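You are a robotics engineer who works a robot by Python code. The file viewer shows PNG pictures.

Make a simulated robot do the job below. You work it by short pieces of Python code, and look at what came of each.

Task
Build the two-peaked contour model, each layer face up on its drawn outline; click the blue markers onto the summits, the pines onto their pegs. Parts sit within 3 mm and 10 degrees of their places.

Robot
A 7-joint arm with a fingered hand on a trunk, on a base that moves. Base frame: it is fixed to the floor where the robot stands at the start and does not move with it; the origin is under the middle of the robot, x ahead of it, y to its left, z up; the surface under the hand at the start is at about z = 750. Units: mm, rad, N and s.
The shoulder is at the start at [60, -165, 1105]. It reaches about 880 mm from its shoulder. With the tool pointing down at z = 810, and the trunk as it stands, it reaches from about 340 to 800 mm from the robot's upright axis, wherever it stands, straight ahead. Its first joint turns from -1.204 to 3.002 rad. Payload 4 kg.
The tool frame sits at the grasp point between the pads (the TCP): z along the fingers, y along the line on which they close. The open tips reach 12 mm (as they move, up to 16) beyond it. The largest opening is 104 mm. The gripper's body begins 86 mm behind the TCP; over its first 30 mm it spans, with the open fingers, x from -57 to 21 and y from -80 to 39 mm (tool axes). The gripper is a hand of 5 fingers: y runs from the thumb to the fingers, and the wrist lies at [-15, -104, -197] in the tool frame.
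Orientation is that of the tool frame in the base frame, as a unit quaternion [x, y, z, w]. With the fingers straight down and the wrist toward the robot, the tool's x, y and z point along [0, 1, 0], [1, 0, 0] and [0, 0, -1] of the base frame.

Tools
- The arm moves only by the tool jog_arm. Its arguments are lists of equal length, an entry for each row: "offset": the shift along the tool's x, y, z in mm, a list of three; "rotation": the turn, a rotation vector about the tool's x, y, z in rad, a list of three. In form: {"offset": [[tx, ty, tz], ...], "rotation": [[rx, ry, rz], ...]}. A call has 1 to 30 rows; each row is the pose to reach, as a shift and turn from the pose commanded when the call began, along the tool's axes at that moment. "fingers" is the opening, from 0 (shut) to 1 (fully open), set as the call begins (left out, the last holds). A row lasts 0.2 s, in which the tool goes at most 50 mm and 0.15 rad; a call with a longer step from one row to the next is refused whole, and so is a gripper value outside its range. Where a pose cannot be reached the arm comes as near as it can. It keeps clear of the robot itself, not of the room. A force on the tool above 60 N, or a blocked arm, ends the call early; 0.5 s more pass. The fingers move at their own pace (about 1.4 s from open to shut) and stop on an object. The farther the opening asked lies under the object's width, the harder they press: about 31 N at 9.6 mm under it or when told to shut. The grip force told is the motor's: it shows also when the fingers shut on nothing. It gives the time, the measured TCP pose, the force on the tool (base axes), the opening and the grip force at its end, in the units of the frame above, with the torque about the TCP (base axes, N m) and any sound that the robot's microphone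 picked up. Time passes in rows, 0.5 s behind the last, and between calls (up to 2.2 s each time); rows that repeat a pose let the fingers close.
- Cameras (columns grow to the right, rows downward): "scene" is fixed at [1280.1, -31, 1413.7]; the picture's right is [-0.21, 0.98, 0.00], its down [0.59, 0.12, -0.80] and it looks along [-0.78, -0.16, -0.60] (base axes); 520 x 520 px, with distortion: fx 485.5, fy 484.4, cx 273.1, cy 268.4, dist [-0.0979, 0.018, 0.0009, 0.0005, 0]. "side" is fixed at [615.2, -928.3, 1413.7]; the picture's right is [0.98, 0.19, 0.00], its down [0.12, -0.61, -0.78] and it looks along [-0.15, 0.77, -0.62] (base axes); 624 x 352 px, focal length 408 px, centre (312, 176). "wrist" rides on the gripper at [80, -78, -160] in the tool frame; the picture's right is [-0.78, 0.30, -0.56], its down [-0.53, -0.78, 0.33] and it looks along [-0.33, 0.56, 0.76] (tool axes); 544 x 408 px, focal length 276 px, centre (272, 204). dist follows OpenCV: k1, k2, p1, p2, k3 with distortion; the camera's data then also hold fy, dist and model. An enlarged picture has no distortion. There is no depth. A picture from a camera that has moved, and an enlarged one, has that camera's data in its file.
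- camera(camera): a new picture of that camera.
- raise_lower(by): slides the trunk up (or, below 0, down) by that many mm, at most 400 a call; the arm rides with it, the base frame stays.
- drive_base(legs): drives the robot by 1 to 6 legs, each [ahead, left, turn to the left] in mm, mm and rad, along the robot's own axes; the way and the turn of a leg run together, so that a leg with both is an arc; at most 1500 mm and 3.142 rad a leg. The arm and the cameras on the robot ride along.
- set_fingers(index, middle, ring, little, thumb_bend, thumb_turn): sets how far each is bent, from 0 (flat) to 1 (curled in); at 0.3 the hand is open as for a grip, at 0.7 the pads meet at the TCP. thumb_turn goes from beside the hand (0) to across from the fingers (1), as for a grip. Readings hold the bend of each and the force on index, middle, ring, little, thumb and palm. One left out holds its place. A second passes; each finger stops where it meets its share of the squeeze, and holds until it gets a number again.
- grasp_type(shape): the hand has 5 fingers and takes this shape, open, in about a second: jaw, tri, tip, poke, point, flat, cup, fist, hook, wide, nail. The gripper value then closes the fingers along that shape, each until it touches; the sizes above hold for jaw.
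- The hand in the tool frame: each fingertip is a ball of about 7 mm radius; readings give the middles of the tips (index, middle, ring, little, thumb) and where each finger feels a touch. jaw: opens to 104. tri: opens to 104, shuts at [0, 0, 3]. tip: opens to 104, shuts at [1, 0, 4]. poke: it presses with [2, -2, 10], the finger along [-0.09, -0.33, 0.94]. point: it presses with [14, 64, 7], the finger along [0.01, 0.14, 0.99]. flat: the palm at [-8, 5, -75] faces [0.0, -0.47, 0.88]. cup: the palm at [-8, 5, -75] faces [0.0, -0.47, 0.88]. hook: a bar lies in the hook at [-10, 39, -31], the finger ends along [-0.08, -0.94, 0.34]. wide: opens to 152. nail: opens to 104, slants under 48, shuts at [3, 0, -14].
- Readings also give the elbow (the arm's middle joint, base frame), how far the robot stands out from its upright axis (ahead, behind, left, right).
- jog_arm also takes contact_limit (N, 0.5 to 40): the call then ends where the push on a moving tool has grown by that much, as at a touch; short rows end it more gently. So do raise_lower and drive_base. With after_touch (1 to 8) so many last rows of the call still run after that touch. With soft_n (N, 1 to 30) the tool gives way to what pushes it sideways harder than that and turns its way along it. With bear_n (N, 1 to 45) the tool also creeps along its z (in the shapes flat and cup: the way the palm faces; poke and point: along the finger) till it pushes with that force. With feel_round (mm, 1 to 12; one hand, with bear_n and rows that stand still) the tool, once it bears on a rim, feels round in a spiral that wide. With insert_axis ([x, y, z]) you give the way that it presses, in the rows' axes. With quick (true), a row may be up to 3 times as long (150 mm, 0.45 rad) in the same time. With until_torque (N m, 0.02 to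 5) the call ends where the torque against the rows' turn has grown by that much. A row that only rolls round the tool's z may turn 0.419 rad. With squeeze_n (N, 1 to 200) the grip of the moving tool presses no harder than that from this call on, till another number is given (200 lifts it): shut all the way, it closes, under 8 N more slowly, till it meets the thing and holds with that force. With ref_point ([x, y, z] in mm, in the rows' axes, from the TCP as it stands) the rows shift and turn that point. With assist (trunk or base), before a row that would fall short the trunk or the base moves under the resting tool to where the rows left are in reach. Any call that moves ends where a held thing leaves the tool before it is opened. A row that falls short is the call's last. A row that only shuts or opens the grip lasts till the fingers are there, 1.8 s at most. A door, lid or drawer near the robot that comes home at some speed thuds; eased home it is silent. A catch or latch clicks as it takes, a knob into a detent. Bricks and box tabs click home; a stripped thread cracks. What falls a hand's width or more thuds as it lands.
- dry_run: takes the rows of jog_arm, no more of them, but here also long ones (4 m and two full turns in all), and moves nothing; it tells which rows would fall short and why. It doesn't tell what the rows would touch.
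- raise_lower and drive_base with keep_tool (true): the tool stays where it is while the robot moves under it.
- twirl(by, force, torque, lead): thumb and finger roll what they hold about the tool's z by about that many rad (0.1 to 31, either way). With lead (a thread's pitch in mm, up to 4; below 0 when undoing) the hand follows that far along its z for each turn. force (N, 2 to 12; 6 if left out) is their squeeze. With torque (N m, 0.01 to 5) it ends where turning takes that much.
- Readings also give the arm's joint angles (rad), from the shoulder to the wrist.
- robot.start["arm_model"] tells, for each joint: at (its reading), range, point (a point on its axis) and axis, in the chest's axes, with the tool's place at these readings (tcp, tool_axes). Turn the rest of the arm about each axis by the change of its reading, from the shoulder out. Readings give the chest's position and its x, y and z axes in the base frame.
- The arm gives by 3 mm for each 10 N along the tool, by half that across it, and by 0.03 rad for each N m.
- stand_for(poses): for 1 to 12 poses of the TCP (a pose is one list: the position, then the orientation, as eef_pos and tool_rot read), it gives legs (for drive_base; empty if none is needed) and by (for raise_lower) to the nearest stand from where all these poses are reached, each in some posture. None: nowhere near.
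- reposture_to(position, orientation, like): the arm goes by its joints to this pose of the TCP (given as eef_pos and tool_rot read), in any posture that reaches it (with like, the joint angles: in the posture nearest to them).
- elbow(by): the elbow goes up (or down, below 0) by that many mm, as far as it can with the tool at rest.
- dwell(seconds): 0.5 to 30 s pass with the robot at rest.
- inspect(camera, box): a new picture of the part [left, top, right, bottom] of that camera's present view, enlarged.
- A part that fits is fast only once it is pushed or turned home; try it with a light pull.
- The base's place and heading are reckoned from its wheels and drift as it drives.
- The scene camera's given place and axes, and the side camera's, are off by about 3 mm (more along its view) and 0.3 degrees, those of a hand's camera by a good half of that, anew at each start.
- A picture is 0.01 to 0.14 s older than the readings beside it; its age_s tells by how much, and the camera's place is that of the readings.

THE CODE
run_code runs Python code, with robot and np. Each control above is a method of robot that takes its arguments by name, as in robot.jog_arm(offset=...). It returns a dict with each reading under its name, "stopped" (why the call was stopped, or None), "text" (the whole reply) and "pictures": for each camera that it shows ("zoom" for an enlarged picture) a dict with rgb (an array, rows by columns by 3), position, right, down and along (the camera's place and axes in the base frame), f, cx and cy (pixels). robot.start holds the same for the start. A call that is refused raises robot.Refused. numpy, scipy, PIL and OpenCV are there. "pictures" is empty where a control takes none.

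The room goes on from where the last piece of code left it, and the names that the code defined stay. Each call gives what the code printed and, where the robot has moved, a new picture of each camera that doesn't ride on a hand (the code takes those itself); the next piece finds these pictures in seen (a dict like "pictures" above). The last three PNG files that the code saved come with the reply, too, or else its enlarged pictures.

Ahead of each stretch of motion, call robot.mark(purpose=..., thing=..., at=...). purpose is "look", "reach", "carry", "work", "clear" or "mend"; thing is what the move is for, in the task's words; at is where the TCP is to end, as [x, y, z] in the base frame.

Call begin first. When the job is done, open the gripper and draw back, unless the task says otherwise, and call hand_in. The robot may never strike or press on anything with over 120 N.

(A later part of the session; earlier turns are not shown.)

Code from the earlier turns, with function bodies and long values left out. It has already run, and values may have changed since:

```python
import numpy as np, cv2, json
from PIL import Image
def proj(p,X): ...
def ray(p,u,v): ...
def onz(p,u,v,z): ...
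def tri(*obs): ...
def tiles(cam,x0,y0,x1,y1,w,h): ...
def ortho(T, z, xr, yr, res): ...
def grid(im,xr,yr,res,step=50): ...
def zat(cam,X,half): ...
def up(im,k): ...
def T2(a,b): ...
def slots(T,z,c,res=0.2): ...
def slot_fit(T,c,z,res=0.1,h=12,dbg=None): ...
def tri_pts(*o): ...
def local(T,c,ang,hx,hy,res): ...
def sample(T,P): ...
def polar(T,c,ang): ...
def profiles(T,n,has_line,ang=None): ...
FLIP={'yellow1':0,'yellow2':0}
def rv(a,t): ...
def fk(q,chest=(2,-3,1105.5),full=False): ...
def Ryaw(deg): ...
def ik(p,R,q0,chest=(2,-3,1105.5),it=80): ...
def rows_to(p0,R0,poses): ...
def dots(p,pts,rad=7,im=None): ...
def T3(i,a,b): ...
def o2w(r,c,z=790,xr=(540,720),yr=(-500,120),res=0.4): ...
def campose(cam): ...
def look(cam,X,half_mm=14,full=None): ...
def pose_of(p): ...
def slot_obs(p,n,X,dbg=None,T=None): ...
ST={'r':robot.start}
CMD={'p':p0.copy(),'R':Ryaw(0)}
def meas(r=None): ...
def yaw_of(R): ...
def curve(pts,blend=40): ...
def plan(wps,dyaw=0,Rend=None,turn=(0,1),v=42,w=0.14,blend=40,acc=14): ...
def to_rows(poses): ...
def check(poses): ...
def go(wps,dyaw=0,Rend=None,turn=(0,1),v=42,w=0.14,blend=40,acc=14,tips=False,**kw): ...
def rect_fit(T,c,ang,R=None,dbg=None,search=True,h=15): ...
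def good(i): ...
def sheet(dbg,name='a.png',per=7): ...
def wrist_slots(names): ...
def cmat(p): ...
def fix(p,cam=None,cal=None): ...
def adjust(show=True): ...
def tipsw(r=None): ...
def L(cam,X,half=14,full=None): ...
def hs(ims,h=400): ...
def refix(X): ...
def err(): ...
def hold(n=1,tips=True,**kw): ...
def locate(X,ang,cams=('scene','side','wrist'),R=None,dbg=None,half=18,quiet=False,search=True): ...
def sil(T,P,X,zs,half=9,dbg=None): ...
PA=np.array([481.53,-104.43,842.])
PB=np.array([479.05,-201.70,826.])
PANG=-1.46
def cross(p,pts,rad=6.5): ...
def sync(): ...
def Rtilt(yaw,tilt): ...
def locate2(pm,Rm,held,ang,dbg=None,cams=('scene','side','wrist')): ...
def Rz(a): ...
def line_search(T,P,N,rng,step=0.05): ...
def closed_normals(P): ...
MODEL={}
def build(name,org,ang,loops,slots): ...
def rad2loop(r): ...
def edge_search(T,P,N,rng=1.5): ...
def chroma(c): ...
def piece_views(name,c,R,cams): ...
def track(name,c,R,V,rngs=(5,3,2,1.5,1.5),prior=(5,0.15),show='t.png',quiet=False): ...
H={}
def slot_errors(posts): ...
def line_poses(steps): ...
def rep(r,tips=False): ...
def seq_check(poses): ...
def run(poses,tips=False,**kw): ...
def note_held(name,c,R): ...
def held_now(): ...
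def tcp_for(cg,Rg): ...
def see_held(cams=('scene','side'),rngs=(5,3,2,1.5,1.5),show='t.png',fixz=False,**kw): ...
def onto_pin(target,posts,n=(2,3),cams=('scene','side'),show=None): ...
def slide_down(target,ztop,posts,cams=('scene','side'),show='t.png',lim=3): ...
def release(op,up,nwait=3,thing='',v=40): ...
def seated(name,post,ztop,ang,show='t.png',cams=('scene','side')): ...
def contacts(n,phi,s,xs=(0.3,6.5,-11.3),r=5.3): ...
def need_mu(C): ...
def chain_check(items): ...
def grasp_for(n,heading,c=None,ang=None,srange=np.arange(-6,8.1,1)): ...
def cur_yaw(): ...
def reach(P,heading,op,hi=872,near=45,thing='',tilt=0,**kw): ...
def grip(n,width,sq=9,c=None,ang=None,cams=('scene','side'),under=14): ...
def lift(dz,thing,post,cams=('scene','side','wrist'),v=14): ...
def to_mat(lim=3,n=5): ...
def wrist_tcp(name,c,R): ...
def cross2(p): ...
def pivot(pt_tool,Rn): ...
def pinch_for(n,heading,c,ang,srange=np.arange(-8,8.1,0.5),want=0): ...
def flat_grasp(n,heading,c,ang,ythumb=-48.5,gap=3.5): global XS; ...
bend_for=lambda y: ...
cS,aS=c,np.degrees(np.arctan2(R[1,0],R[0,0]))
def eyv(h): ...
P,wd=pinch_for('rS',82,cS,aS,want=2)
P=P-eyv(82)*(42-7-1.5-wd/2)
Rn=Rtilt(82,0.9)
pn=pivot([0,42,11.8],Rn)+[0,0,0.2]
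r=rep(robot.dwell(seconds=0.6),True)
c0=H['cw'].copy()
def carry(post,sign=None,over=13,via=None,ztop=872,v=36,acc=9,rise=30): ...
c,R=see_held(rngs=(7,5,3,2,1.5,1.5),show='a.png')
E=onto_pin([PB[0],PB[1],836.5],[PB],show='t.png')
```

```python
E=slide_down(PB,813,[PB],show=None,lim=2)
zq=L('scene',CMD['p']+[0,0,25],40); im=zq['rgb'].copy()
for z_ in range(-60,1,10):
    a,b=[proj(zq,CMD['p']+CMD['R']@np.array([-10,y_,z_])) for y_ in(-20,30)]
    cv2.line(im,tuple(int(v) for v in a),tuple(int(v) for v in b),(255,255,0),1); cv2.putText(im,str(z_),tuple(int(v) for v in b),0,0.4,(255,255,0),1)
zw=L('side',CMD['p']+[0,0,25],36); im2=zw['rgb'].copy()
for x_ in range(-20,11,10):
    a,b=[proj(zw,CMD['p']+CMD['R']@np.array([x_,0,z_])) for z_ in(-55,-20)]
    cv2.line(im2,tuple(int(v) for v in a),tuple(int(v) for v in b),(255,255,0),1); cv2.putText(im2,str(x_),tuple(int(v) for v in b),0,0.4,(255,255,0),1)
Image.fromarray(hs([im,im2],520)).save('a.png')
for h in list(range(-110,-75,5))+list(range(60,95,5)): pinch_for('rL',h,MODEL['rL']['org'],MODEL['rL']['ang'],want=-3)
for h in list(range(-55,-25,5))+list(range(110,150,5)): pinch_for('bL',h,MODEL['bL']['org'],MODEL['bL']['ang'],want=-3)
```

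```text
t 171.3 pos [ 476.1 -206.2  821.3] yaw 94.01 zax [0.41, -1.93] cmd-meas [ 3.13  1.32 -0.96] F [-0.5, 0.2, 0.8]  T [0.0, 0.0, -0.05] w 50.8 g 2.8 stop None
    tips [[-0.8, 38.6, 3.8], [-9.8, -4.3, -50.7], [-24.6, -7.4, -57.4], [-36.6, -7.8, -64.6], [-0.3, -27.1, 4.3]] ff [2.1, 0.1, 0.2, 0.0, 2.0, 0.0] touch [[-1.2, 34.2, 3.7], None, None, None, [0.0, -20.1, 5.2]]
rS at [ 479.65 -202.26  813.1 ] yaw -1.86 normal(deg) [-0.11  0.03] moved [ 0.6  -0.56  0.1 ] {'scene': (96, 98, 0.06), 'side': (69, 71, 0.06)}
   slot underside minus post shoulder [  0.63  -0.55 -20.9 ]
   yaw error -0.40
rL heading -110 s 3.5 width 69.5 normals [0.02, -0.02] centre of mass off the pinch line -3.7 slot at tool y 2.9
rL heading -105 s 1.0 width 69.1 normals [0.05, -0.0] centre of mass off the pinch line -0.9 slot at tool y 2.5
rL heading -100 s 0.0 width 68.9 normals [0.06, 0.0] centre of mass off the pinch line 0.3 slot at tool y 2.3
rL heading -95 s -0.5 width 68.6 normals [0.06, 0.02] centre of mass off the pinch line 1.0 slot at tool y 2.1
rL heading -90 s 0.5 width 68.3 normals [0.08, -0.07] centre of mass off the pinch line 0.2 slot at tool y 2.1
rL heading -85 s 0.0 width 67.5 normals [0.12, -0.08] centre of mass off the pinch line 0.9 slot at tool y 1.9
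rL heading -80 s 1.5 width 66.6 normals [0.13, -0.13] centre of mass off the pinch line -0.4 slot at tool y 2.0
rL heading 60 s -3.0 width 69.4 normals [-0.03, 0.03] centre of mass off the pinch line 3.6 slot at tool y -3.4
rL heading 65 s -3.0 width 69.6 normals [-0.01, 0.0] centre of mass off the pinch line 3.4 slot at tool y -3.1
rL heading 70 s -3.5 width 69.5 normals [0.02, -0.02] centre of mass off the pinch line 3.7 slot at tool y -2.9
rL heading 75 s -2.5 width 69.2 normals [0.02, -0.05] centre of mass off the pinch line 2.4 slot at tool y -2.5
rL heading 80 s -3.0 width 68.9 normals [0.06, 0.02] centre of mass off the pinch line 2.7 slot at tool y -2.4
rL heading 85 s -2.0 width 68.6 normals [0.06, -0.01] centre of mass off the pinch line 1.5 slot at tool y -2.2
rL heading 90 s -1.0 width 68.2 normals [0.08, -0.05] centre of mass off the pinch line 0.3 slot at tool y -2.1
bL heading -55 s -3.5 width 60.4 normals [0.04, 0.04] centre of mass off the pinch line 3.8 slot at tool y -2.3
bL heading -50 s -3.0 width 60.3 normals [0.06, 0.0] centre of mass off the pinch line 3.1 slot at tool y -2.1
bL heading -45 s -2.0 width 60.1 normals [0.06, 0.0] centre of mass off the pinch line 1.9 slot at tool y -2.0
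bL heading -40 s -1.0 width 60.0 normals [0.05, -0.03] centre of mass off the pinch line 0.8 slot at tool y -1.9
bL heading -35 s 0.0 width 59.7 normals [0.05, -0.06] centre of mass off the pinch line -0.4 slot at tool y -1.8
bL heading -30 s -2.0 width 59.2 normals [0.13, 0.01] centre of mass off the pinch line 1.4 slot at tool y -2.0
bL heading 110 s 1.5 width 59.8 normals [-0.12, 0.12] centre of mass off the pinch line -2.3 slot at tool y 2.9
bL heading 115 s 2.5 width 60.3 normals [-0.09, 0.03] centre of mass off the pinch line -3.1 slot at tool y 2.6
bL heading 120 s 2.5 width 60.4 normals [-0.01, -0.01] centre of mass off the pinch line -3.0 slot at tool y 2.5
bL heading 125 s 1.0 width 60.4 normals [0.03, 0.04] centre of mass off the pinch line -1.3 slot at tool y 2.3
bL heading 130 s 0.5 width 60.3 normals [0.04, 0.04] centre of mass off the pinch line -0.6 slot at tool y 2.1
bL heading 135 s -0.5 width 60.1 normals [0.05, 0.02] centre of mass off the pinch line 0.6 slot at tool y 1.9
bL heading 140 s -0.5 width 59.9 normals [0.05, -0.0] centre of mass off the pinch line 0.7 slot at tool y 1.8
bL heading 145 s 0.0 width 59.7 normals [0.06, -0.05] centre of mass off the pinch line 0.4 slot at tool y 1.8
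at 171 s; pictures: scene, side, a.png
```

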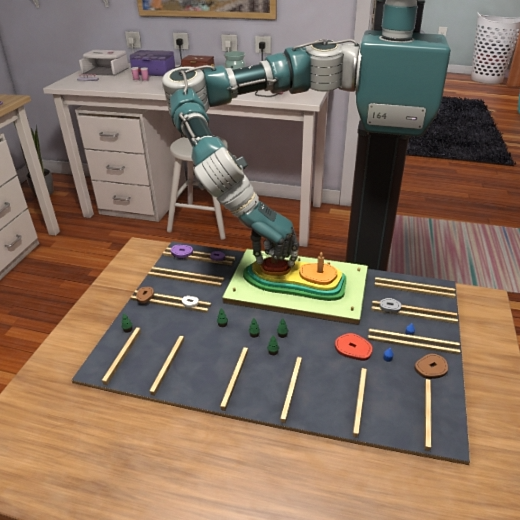

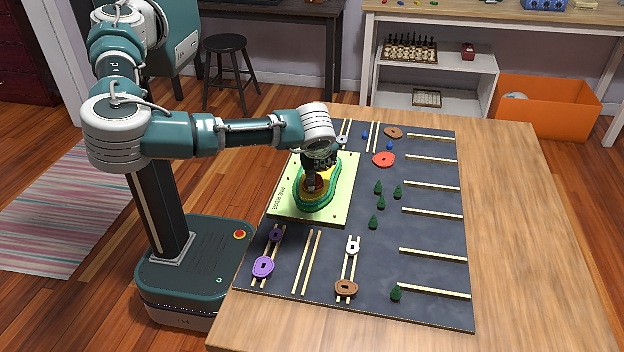

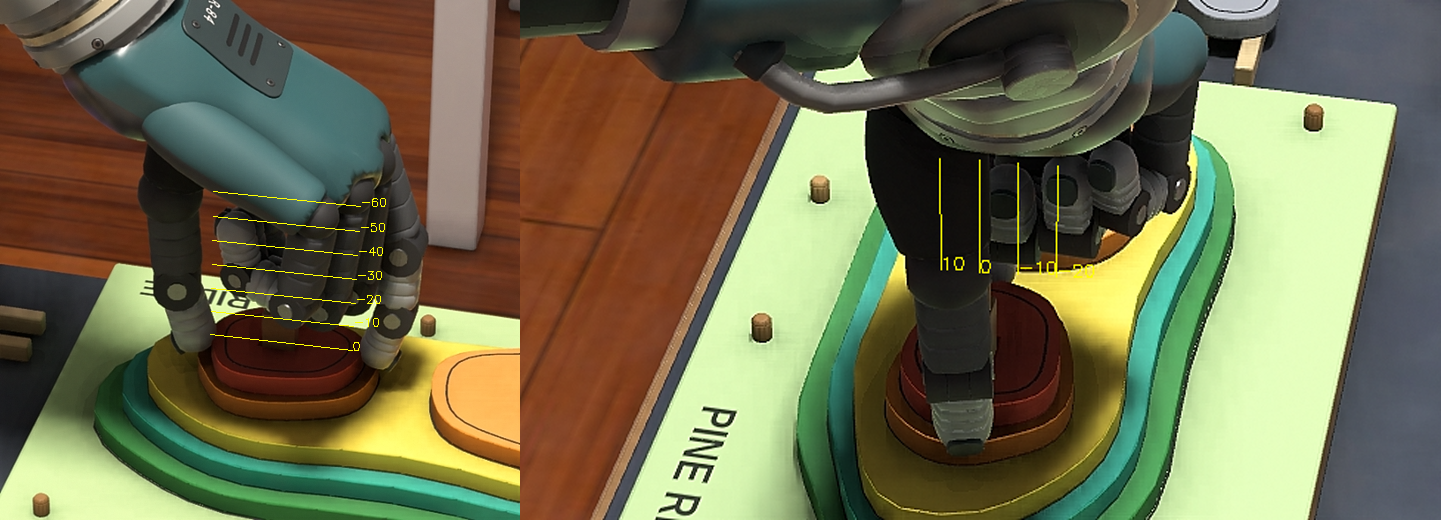

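```python
def release_asym(op,up,thing): return release(op,up,2,thing)
release(80/104,868-CMD['p'][2],2,'small red layer')
def pinch_flat(n,heading,thing,want=-3,hi=872,sq=3.5):
    global P,wd
    M=MODEL[n]; P,wd=pinch_for(n,heading,M['org'],M['ang'],want=want); P[2]=774
    reach(P,heading,(wd+9)/104,hi=hi,thing=thing,tilt=0.6,squeeze_n=sq)
    pxy=CMD['p'][:2].copy(); hold(4,bear_n=2); CMD['p'][:2]=pxy
    Image.fromarray(hs([L('wrist',M['org'],45)['rgb'],L('scene',M['org']+[0,0,10],50)['rgb']],480)).save('b.png')
pinch_flat('rL',72,'large red layer',hi=868)
seated('rS',PB,813,PANG,show='a.png')
```

```text
t 173.9 pos [ 477.3 -204.1  869.1] yaw 94.01 zax [0.41, -1.93] cmd-meas [ 1.93 -0.78 -1.1 ] F [0.5, -0.2, 0.4]  T [0.03, 0.01, 0.01] w 79.3 g 0.1 stop None
rL heading 72 s -3.0 width 69.4 normals [0.06, -0.02] centre of mass off the pinch line 3.1 slot at tool y -2.7
t 176.8 pos [640.1 -18.7 772.5] yaw 72.05 zax [0.08, -0.94] cmd-meas [1.89 1.15 1.5 ] F [-0.2, -0.6, -0.3]  T [-0.01, 0.0, 0.03] w 77.1 g 0.0 stop None
    tips [[0.1, 46.3, 3.4], [-9.3, -3.6, -47.4], [-24.7, -7.3, -55.3], [-36.2, -8.2, -61.7], [0.2, -46.6, 3.0]] ff [0.0, 0.1, 0.0, 0.1, 0.0, 0.0] touch None
t 177.9 pos [640.5 -18.1 769.9] yaw 72.05 zax [0.1, -0.83] cmd-meas [ 0.9  1.3 -1. ] F [-0.7, -0.3, 2.7] [-0.28, -0.06, 0.23] T [0.08, 0.02, 0.01] w 77.1 g 0.1 stop None
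    tips [[0.1, 46.3, 3.4], [-9.3, -3.6, -47.4], [-24.7, -7.3, -55.3], [-36.2, -8.2, -61.7], [0.2, -46.6, 3.0]] ff [2.4, 0.1, 0.0, 0.1, 0.0, 0.1] touch [[3.2, 50.7, 10.8], None, None, None, None]
rS at [ 479.64 -202.23  813.11] yaw -1.76 normal(deg) [-0.06  0.04] moved [ 0.59 -0.53  0.11] {'scene': (118, 126, 0.07), 'side': (134, 150, 0.07)}
at 178 s; pictures: scene, side, b.png, a.png
```

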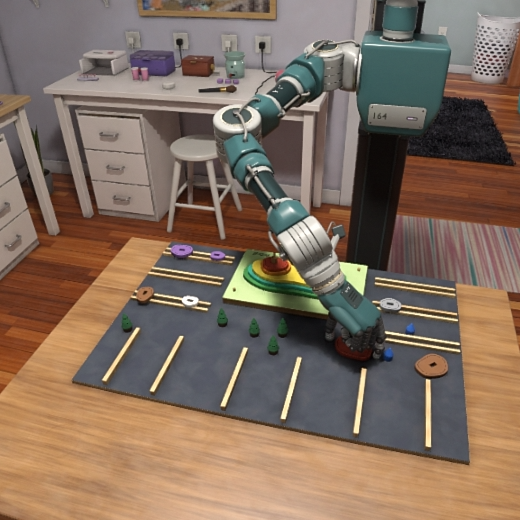

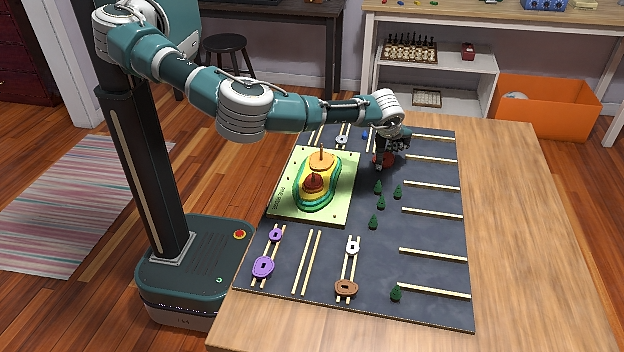

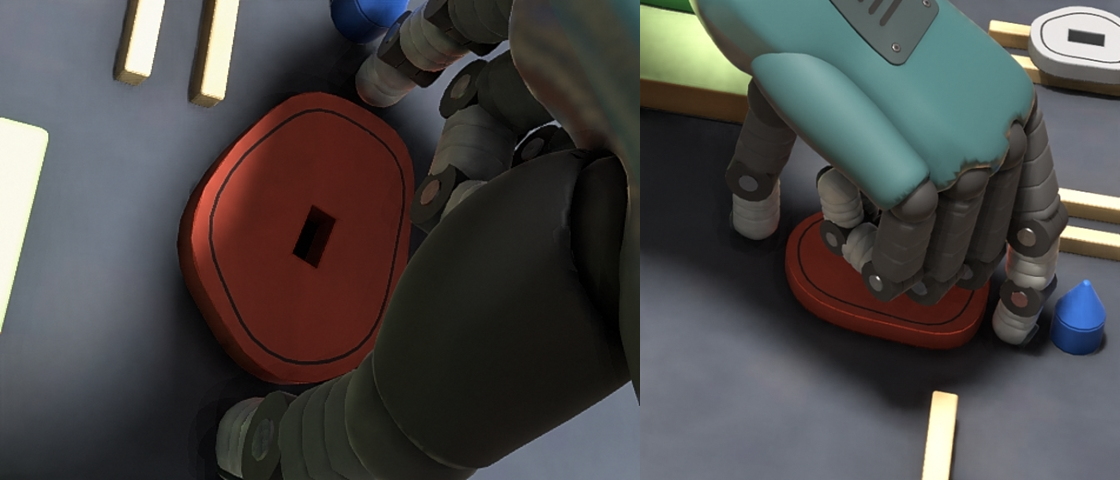

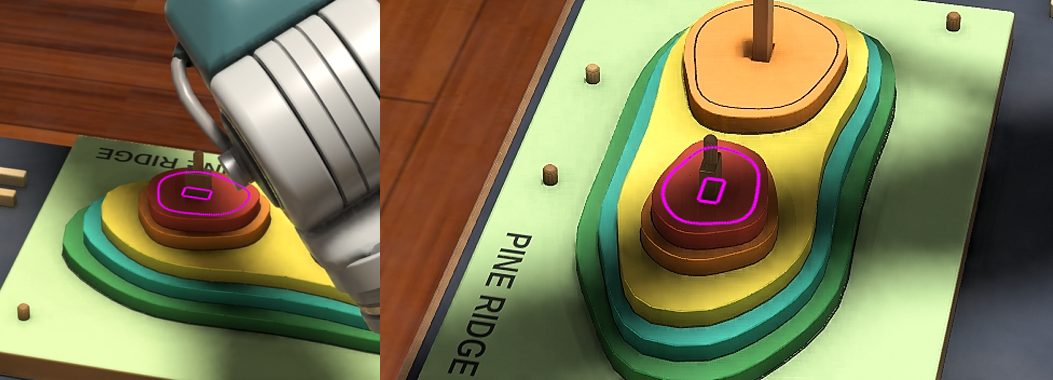

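```python
def close_flat(n,heading,tilt,post,thing,sq=3.5):
    Rn=Rtilt(heading,tilt); pn=pivot([0,46,11.5],Rn)
    run([(pn,Rn)]*5,tips=True,fingers=(wd-14)/104,squeeze_n=sq)
    M=MODEL[n]; H['ang']=PANG+180*FLIP[n]; note_held(n,M['org'],Rz(M['ang']))
def lift_flat(n,post,thing):
    robot.mark(purpose='carry',thing=thing,at=np.round(post).tolist()); c0=H['cw']+[0,0,16.5]
    go([CMD['p']+[0,0,18]],v=6,acc=2,tips=True)
    c,R=track(n,c0,H['Rw'],piece_views(n,c0,H['Rw'],('scene','side')),rngs=(7,5,3,2,1.5,1.5),prior=(5,0.2)); note_held(n,c,R); return c,R
close_flat('rL',72,0.3,PA,'large red layer')
r=ST['r']; assert r['gripper_force']>2 and r['width']<wd+1.5, 'not closed yet'
c,R=lift_flat('rL',[481,-104,820],'large red layer')
```

```text
t 179.1 pos [640.6 -18.1 769.9] yaw 72.05 zax [0.08, -0.24] cmd-meas [ 1.37  0.49 -1.24] F [0.1, 0.6, 3.3] [0.11, 0.69, 2.19] T [0.05, -0.02, 0.02] w 65.2 g 3.4 stop None
    tips [[0.2, 40.7, 4.1], [-9.2, -3.6, -52.9], [-25.7, -6.2, -60.6], [-36.5, -6.7, -66.8], [0.6, -40.6, 2.0]] ff [4.3, 0.0, 0.0, 0.1, 2.6, 0.0] touch [[0.6, 38.4, 5.4], None, None, None, [0.4, -34.4, 3.8]]
t 180.8 pos [640.3 -17.4 788. ] yaw 72.05 zax [0.08, -0.24] cmd-meas [ 1.67 -0.21 -1.34] F [-0.3, -1.0, -0.4]  T [-0.04, 0.03, 0.0] w 65.2 g 3.7 stop None
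    tips [[-0.6, 39.6, 3.5], [-8.8, -3.9, -53.9], [-25.7, -6.2, -60.6], [-37.2, -6.5, -66.7], [0.6, -40.6, 2.0]] ff [3.2, 0.0, 0.0, 0.0, 3.2, 0.0] touch [[0.0, 35.4, 4.0], None, None, None, [0.6, -33.7, 4.1]]
rL at [638.46 -18.62 782.55] yaw -19.27 normal(deg) [-0.37 -0.51] moved [0.16 0.58 0.94] {'scene': (72, 72, 0.07), 'side': (105, 110, 0.09)}
at 181 s; pictures: scene, side, t.png
```

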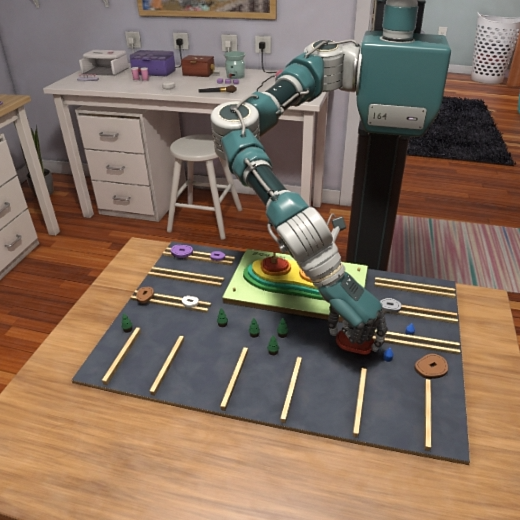

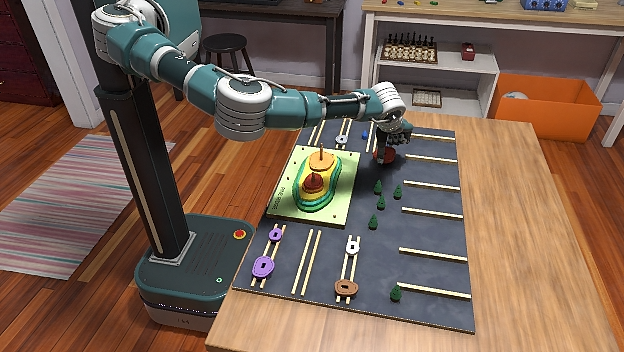

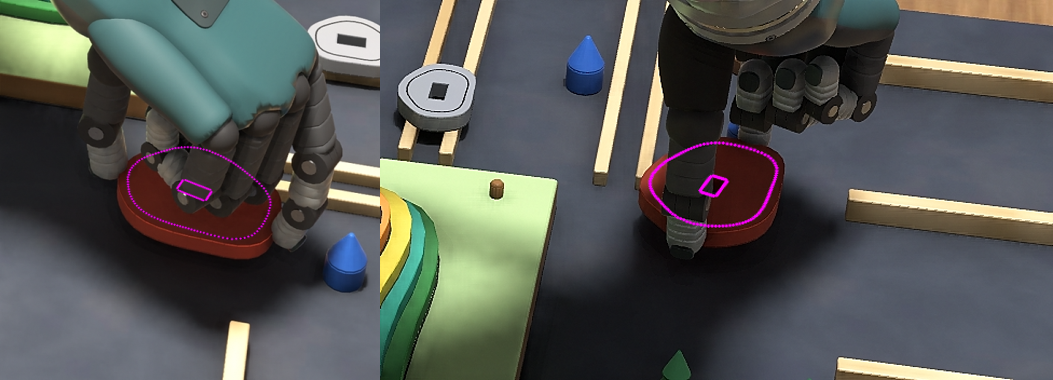

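```python
pg,Rg=tcp_for(np.array([PA[0],PA[1],866]),Rz(H['ang']))
seq=[(CMD['p']+[0,0,100],CMD['R'])]+[(CMD['p']+[0,0,100]+(pg+[0,0,13]-CMD['p']-[0,0,100])*k/6,Rz(-162.2*k/6)@CMD['R']) for k in range(1,7)]+[(pg,Rg),(pg-[0,0,55],Rg)]
ck=seq_check(seq); print(ck); assert 'every' in ck
carry(PA,-1,ztop=884,v=28,acc=6,rise=8)
print(ST['r']['joint angles'],ST['r']['elbow'])
c,R=see_held(rngs=(7,5,3,2,1.5,1.5),show='a.png'); E=np.array(slot_errors([PA]))
assert np.abs(E[:,:2]).max()<6 and E[0,2]>13 and np.abs(np.degrees(R[:2,2])).max()<4
E=onto_pin([PA[0],PA[1],852.5],[PA],show='t.png')
```

```text
every row is in reach
t 186.0 pos [ 475.6 -107.7  871.3] yaw -90.23 zax [0.46, 0.92] cmd-meas [ 2.88  1.19 -1.22] F [0.2, -0.1, -0.5]  T [0.01, -0.01, 0.03] w 66.5 g 3.7 stop None
    tips [[-0.6, 39.6, 3.5], [-8.8, -3.9, -53.9], [-25.7, -6.2, -60.6], [-37.2, -6.5, -66.7], [0.6, -40.6, 2.0]] ff [3.3, 0.1, 0.0, 0.1, 3.3, 0.0] touch [[-0.7, 35.5, 3.1], None, None, None, [-0.2, -34.3, 4.0]]
[1.862, 0.414, -2.053, 1.848, 1.595, -1.772, 2.929] [369.0, -287.8, 1194.8]
rL at [ 479.29 -103.95  865.48] yaw 177.22 normal(deg) [-0.37 -0.52] moved [-2.24  0.48 -0.52] {'scene': (151, 160, 0.1), 'side': (107, 109, 0.08)}
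   slot underside minus post shoulder [-2.2   0.5  15.48]
   yaw error -1.32
t 187.4 pos [ 478.6 -106.9  856.8] yaw -88.85 zax [-0.23, 0.23] cmd-meas [ 2.21 -0.07  0.32] F [0.5, -1.3, -0.5]  T [-0.02, -0.01, 0.0] w 65.8 g 3.4 stop None
rL at [ 481.74 -104.96  851.94] yaw 179.62 normal(deg) [0.48 0.36] moved [ 0.21 -0.53 -0.56] {'scene': (150, 166, 0.09), 'side': (97, 100, 0.08)}
   slot underside minus post shoulder [ 0.16 -0.58  1.94]
   yaw error 1.08
at 187 s; pictures: scene, side, a.png, t.png
```

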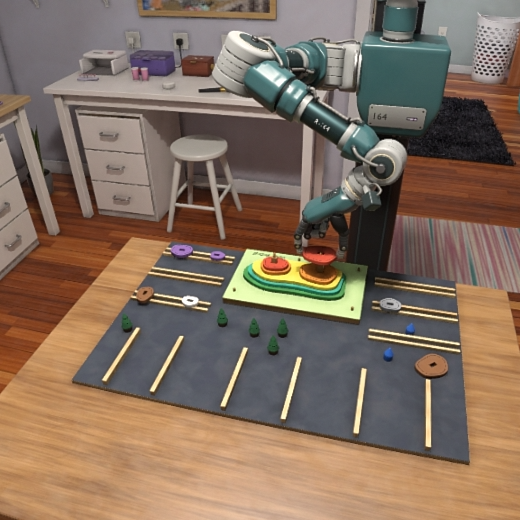

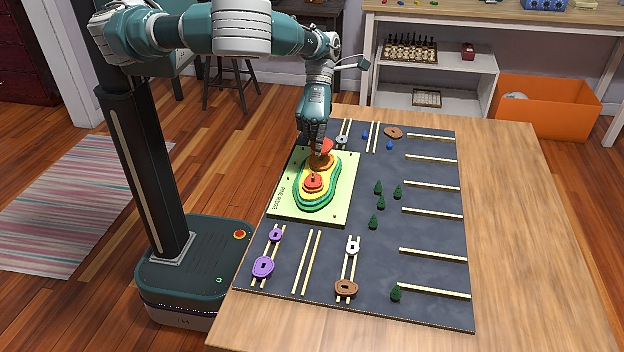

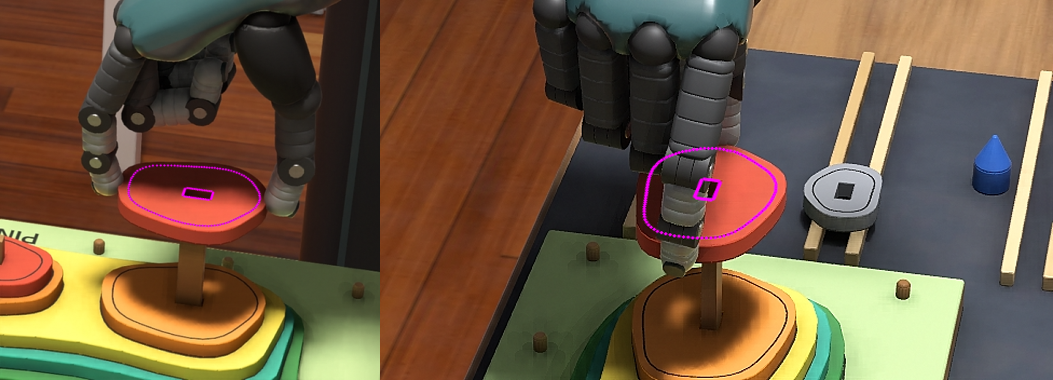

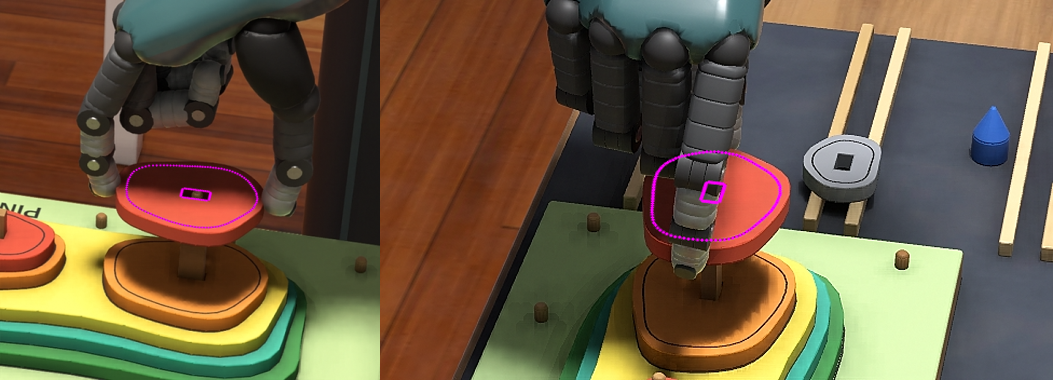

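```python
E=slide_down(PA,813,[PA],show='t.png',lim=2)
```

```text
t 190.1 pos [ 477.9 -106.9  818.2] yaw -89.88 zax [0.46, 0.57] cmd-meas [ 2.62  0.45 -0.04] F [0.1, -0.7, -0.6]  T [0.0, 0.0, -0.04] w 65.6 g 3.5 stop None
    tips [[-0.6, 39.6, 3.5], [-8.8, -3.9, -53.9], [-25.7, -6.2, -60.6], [-37.2, -6.5, -66.7], [0.3, -41.2, 2.5]] ff [3.1, 0.0, 0.0, 0.1, 3.1, 0.0] touch [[-1.1, 35.2, 3.9], None, None, None, [-0.4, -33.8, 3.5]]
rL at [ 482.14 -104.06  813.18] yaw 178.28 normal(deg) [0.1  0.09] moved [0.61 0.37 0.18] {'scene': (129, 141, 0.1), 'side': (92, 100, 0.09)}
   slot underside minus post shoulder [  0.59   0.37 -36.82]
   yaw error -0.26
at 190 s; pictures: scene, side, t.png
```

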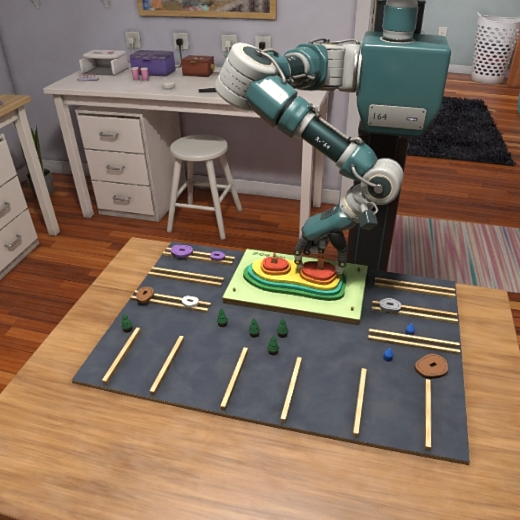

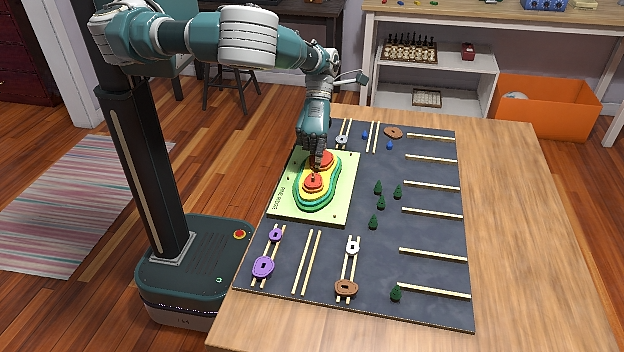

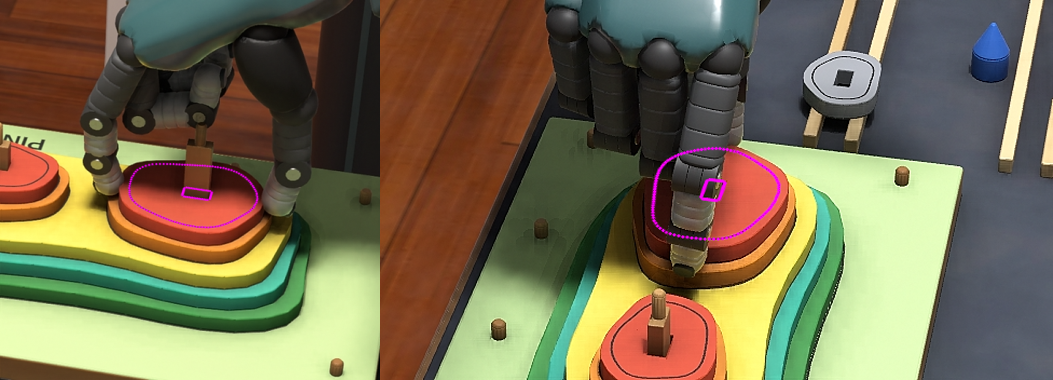

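```python
release((wd+11)/104,876-CMD['p'][2],2,'large red layer')
pinch_flat('bL',-44,'large brown layer',want=-2,hi=876)
seated('rL',PA,813,PANG+180,show='a.png')
```

```text
t 192.7 pos [ 478.9 -108.3  877.1] yaw -89.88 zax [0.46, 0.57] cmd-meas [ 1.62  1.85 -1.1 ] F [-0.6, -0.3, 0.1]  T [0.01, 0.0, 0.0] w 81.3 g 0.1 stop None
bL heading -44 s -1.0 width 60.1 normals [0.03, -0.03] centre of mass off the pinch line 0.9 slot at tool y -2.0
t 196.4 pos [657.8 123.7 775.1] yaw -44.10 zax [-0.28, 0.38] cmd-meas [ 0.85  0.82 -1.1 ] F [-0.3, -0.6, 0.0]  T [-0.02, -0.02, 0.0] w 70.8 g 0.2 stop None
    tips [[0.5, 41.5, 4.1], [-8.7, -3.5, -47.3], [-23.6, -6.9, -54.7], [-35.6, -7.9, -61.2], [-0.1, -42.3, 3.5]] ff [0.0, 0.1, 0.0, 0.0, 0.1, 0.1] touch None
t 197.5 pos [656.9 122.6 772. ] yaw -44.10 zax [-0.28, 0.38] cmd-meas [ 0.9  1.3 -1. ] F [-0.4, 1.0, -0.4] [0.08, 0.08, 0.09] T [0.01, 0.01, -0.01] w 70.8 g 0.1 stop None
    tips [[0.5, 41.5, 4.1], [-8.7, -3.5, -47.3], [-23.6, -6.9, -54.7], [-35.6, -7.9, -61.2], [-0.1, -42.3, 3.5]] ff [0.0, 0.0, 0.1, 0.0, 0.0, 0.0] touch None
rL at [ 482.1  -104.16  813.1 ] yaw 178.34 normal(deg) [-0.02  0.03] moved [0.57 0.27 0.1 ] {'scene': (137, 146, 0.11), 'side': (141, 147, 0.11)}
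at 198 s; pictures: scene, side, b.png, a.png
```

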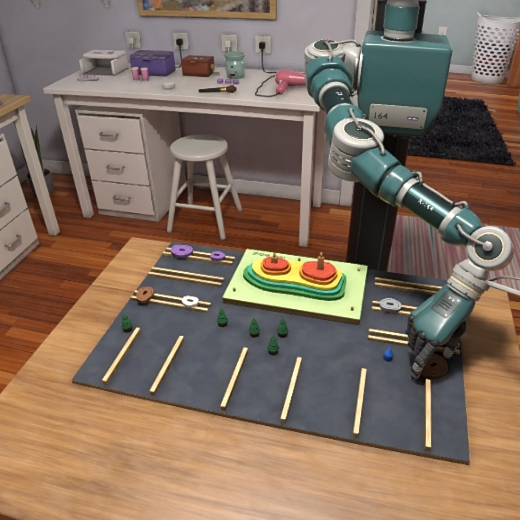

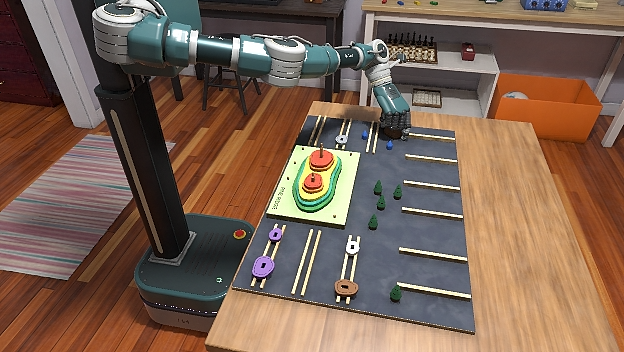

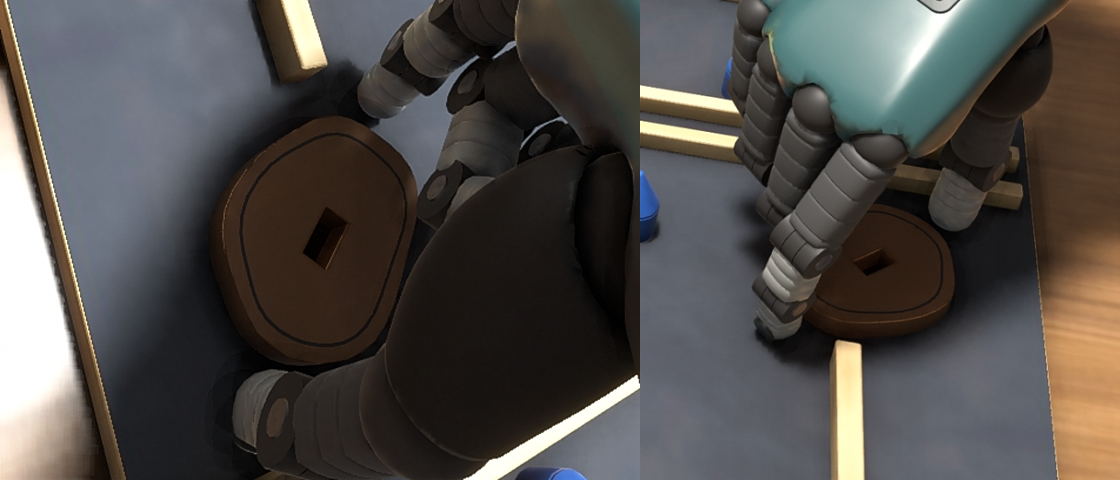

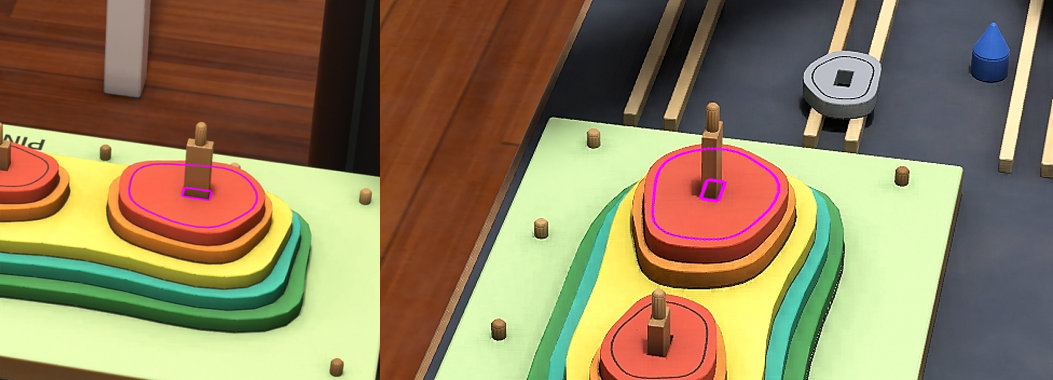

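```python
pxy=CMD['p'][:2].copy(); r=hold(4,bear_n=2.2); CMD['p'][:2]=pxy
assert max(r['finger forces'])>1
close_flat('bL',-44,0.35 if r['finger forces'][4]<0.5 else 0.6,PA,'large brown layer')
r=ST['r']; assert r['gripper_force']>2 and r['width']<wd+1.5, 'not closed yet'
c,R=lift_flat('bL',[481,-104,828],'large brown layer')
```

```text
t 198.5 pos [658.  123.8 771.3] yaw -44.10 zax [-0.09, 0.21] cmd-meas [ 0.9  1.3 -1. ] F [-0.5, 1.1, 2.1] [-0.39, 0.07, 1.69] T [-0.08, -0.12, -0.02] w 70.7 g 0.1 stop None
    tips [[0.5, 41.5, 4.1], [-8.7, -3.5, -47.3], [-23.6, -6.9, -54.7], [-35.6, -7.9, -61.2], [-0.1, -42.3, 3.5]] ff [2.7, 0.1, 0.1, 0.1, 0.0, 0.0] touch [[3.6, 44.0, 12.0], None, None, None, None]
t 199.9 pos [658.5 123.3 771.5] yaw -44.10 zax [0.02, 0.26] cmd-meas [ 0.12  1.26 -1.4 ] F [1.2, -1.0, 4.7] [0.98, -0.65, 3.83] T [-0.05, -0.06, -0.02] w 58.4 g 3.8 stop None
    tips [[-0.3, 37.0, 3.9], [-9.3, -3.8, -53.8], [-25.5, -5.6, -60.3], [-36.4, -6.8, -67.1], [-0.4, -35.5, 2.6]] ff [4.0, 0.0, 0.0, 0.1, 2.2, 0.1] touch [[3.2, 38.4, 10.4], None, None, None, [1.7, -33.5, 8.5]]
t 201.6 pos [658.  123.8 787.2] yaw -44.10 zax [-0.13, 0.32] cmd-meas [0.62 0.76 0.9 ] F [-0.8, 0.4, -0.4]  T [-0.02, -0.01, 0.0] w 57.1 g 3.7 stop None
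    tips [[0.9, 36.1, 4.6], [-9.3, -3.8, -53.8], [-25.5, -5.6, -60.3], [-36.4, -6.8, -67.1], [-0.4, -35.5, 2.6]] ff [2.6, 0.1, 0.0, 0.1, 2.6, 0.1] touch [[0.3, 30.5, 3.8], None, None, None, [0.0, -29.9, 4.4]]
bL at [658.66 126.09 781.45] yaw 39.26 normal(deg) [0.28 0.29] moved [ 0.72 -0.51 -0.17] {'scene': (102, 109, 0.08), 'side': (120, 132, 0.09)}
at 202 s; pictures: scene, side, t.png
```

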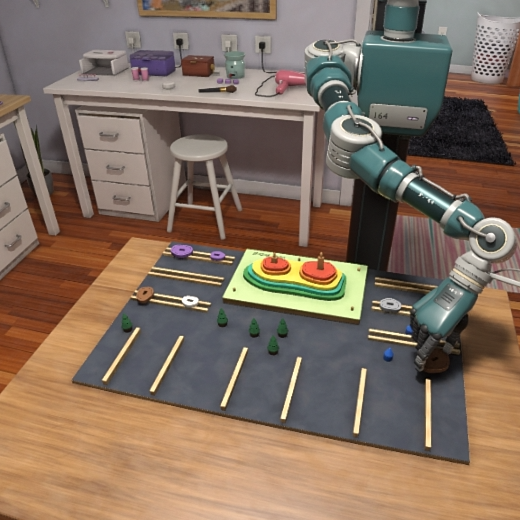

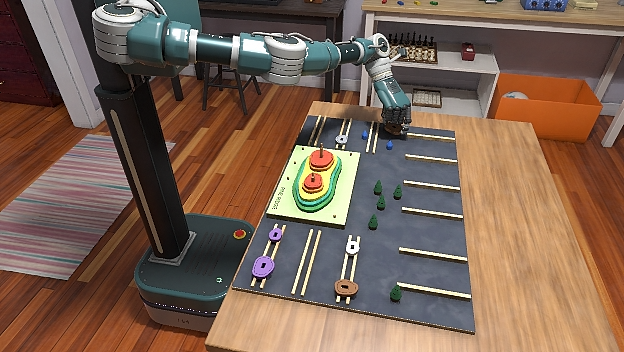

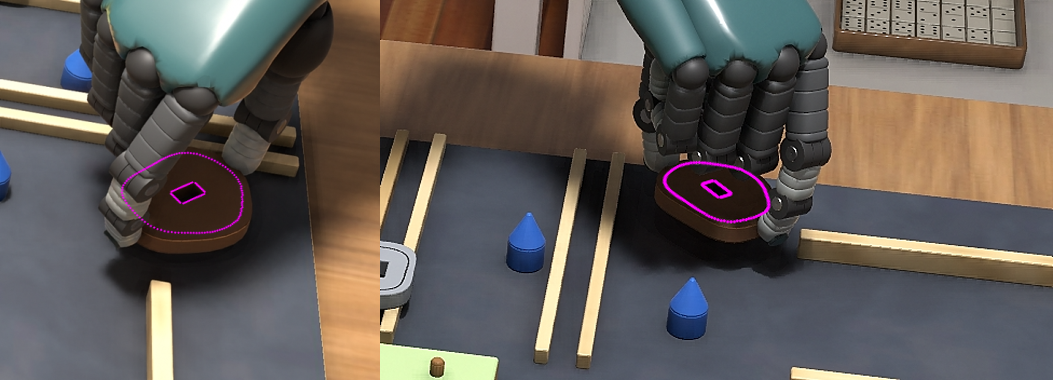

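```python
def place(post,seat,sign=None,ztop=872,v=36,acc=9,rise=30,lim=3,cams=('scene','side')):
    carry(post,sign,ztop=ztop,v=v,acc=acc,rise=rise)
    c,R=see_held(cams=cams,rngs=(7,5,3,2,1.5,1.5),show='a.png'); E=np.array(slot_errors([post]))
    assert np.abs(E[:,:2]).max()<6 and E[0,2]>13 and np.abs(np.degrees(R[:2,2])).max()<5,'check the hover'
    E=onto_pin([post[0],post[1],post[2]+10.5],[post],show='b.png',cams=cams)
    assert not ST['r']['stopped'] and np.abs(E[:,:2]).max()<1.5 and E[0,2]>0.6,'check the pin'
    return slide_down(post,seat,[post],show='t.png',lim=lim,cams=cams)
E=place(PA,821,ztop=884,v=28,acc=6,rise=8,lim=2)
```

```text
t 206.4 pos [ 478.1 -106.4  871.1] yaw -84.61 zax [0.22, 0.24] cmd-meas [2.35 0.84 1.54] F [0.9, -0.6, 0.4]  T [0.01, -0.02, 0.0] w 56.4 g 3.5 stop None
    tips [[0.0, 34.6, 3.6], [-9.3, -3.8, -53.8], [-25.5, -5.6, -60.3], [-36.4, -6.8, -67.1], [-0.4, -35.5, 2.6]] ff [2.8, 0.0, 0.0, 0.0, 2.8, 0.0] touch [[-0.1, 30.5, 3.9], None, None, None, [-0.3, -28.8, 4.3]]
bL at [ 481.1  -104.65  865.31] yaw -0.40 normal(deg) [0.3  0.36] moved [-0.43 -0.22 -0.69] {'scene': (150, 158, 0.09), 'side': (82, 84, 0.09)}
   slot underside minus post shoulder [-0.47 -0.29 15.31]
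   yaw error 1.06
t 207.8 pos [ 478.7 -106.   858.6] yaw -85.75 zax [0.9, 0.49] cmd-meas [2.13 0.63 1.22] F [-0.3, 1.1, 0.6]  T [0.0, 0.01, -0.02] w 56.3 g 3.5 stop None
bL at [ 481.29 -104.18  853.52] yaw -2.45 normal(deg) [-0.41 -0.66] moved [-0.24  0.25  1.02] {'scene': (150, 166, 0.09), 'side': (81, 89, 0.09)}
   slot underside minus post shoulder [-0.19  0.34  3.52]
   yaw error -0.99
t 210.3 pos [ 479.2 -107.   826.2] yaw -84.73 zax [0.23, -0.1] cmd-meas [1.93 1.44 1.12] F [0.3, -0.2, -0.1]  T [0.02, -0.01, -0.01] w 56.3 g 3.4 stop None
    tips [[0.0, 34.6, 3.6], [-9.3, -3.8, -53.8], [-25.5, -5.6, -60.3], [-36.4, -6.8, -67.1], [-0.4, -35.5, 2.6]] ff [3.2, 0.0, 0.0, 0.0, 3.0, 0.0] touch [[-0.8, 30.2, 4.8], None, None, None, [-0.8, -29.1, 3.1]]
bL at [ 482.   -104.94  821.07] yaw -1.39 normal(deg) [-0.   -0.07] moved [ 0.47 -0.51  0.07] {'scene': (124, 141, 0.1), 'side': (78, 83, 0.09)}
   slot underside minus post shoulder [  0.48  -0.49 -28.93]
   yaw error 0.07
at 210 s; pictures: scene, side, a.png, b.png, t.png
```

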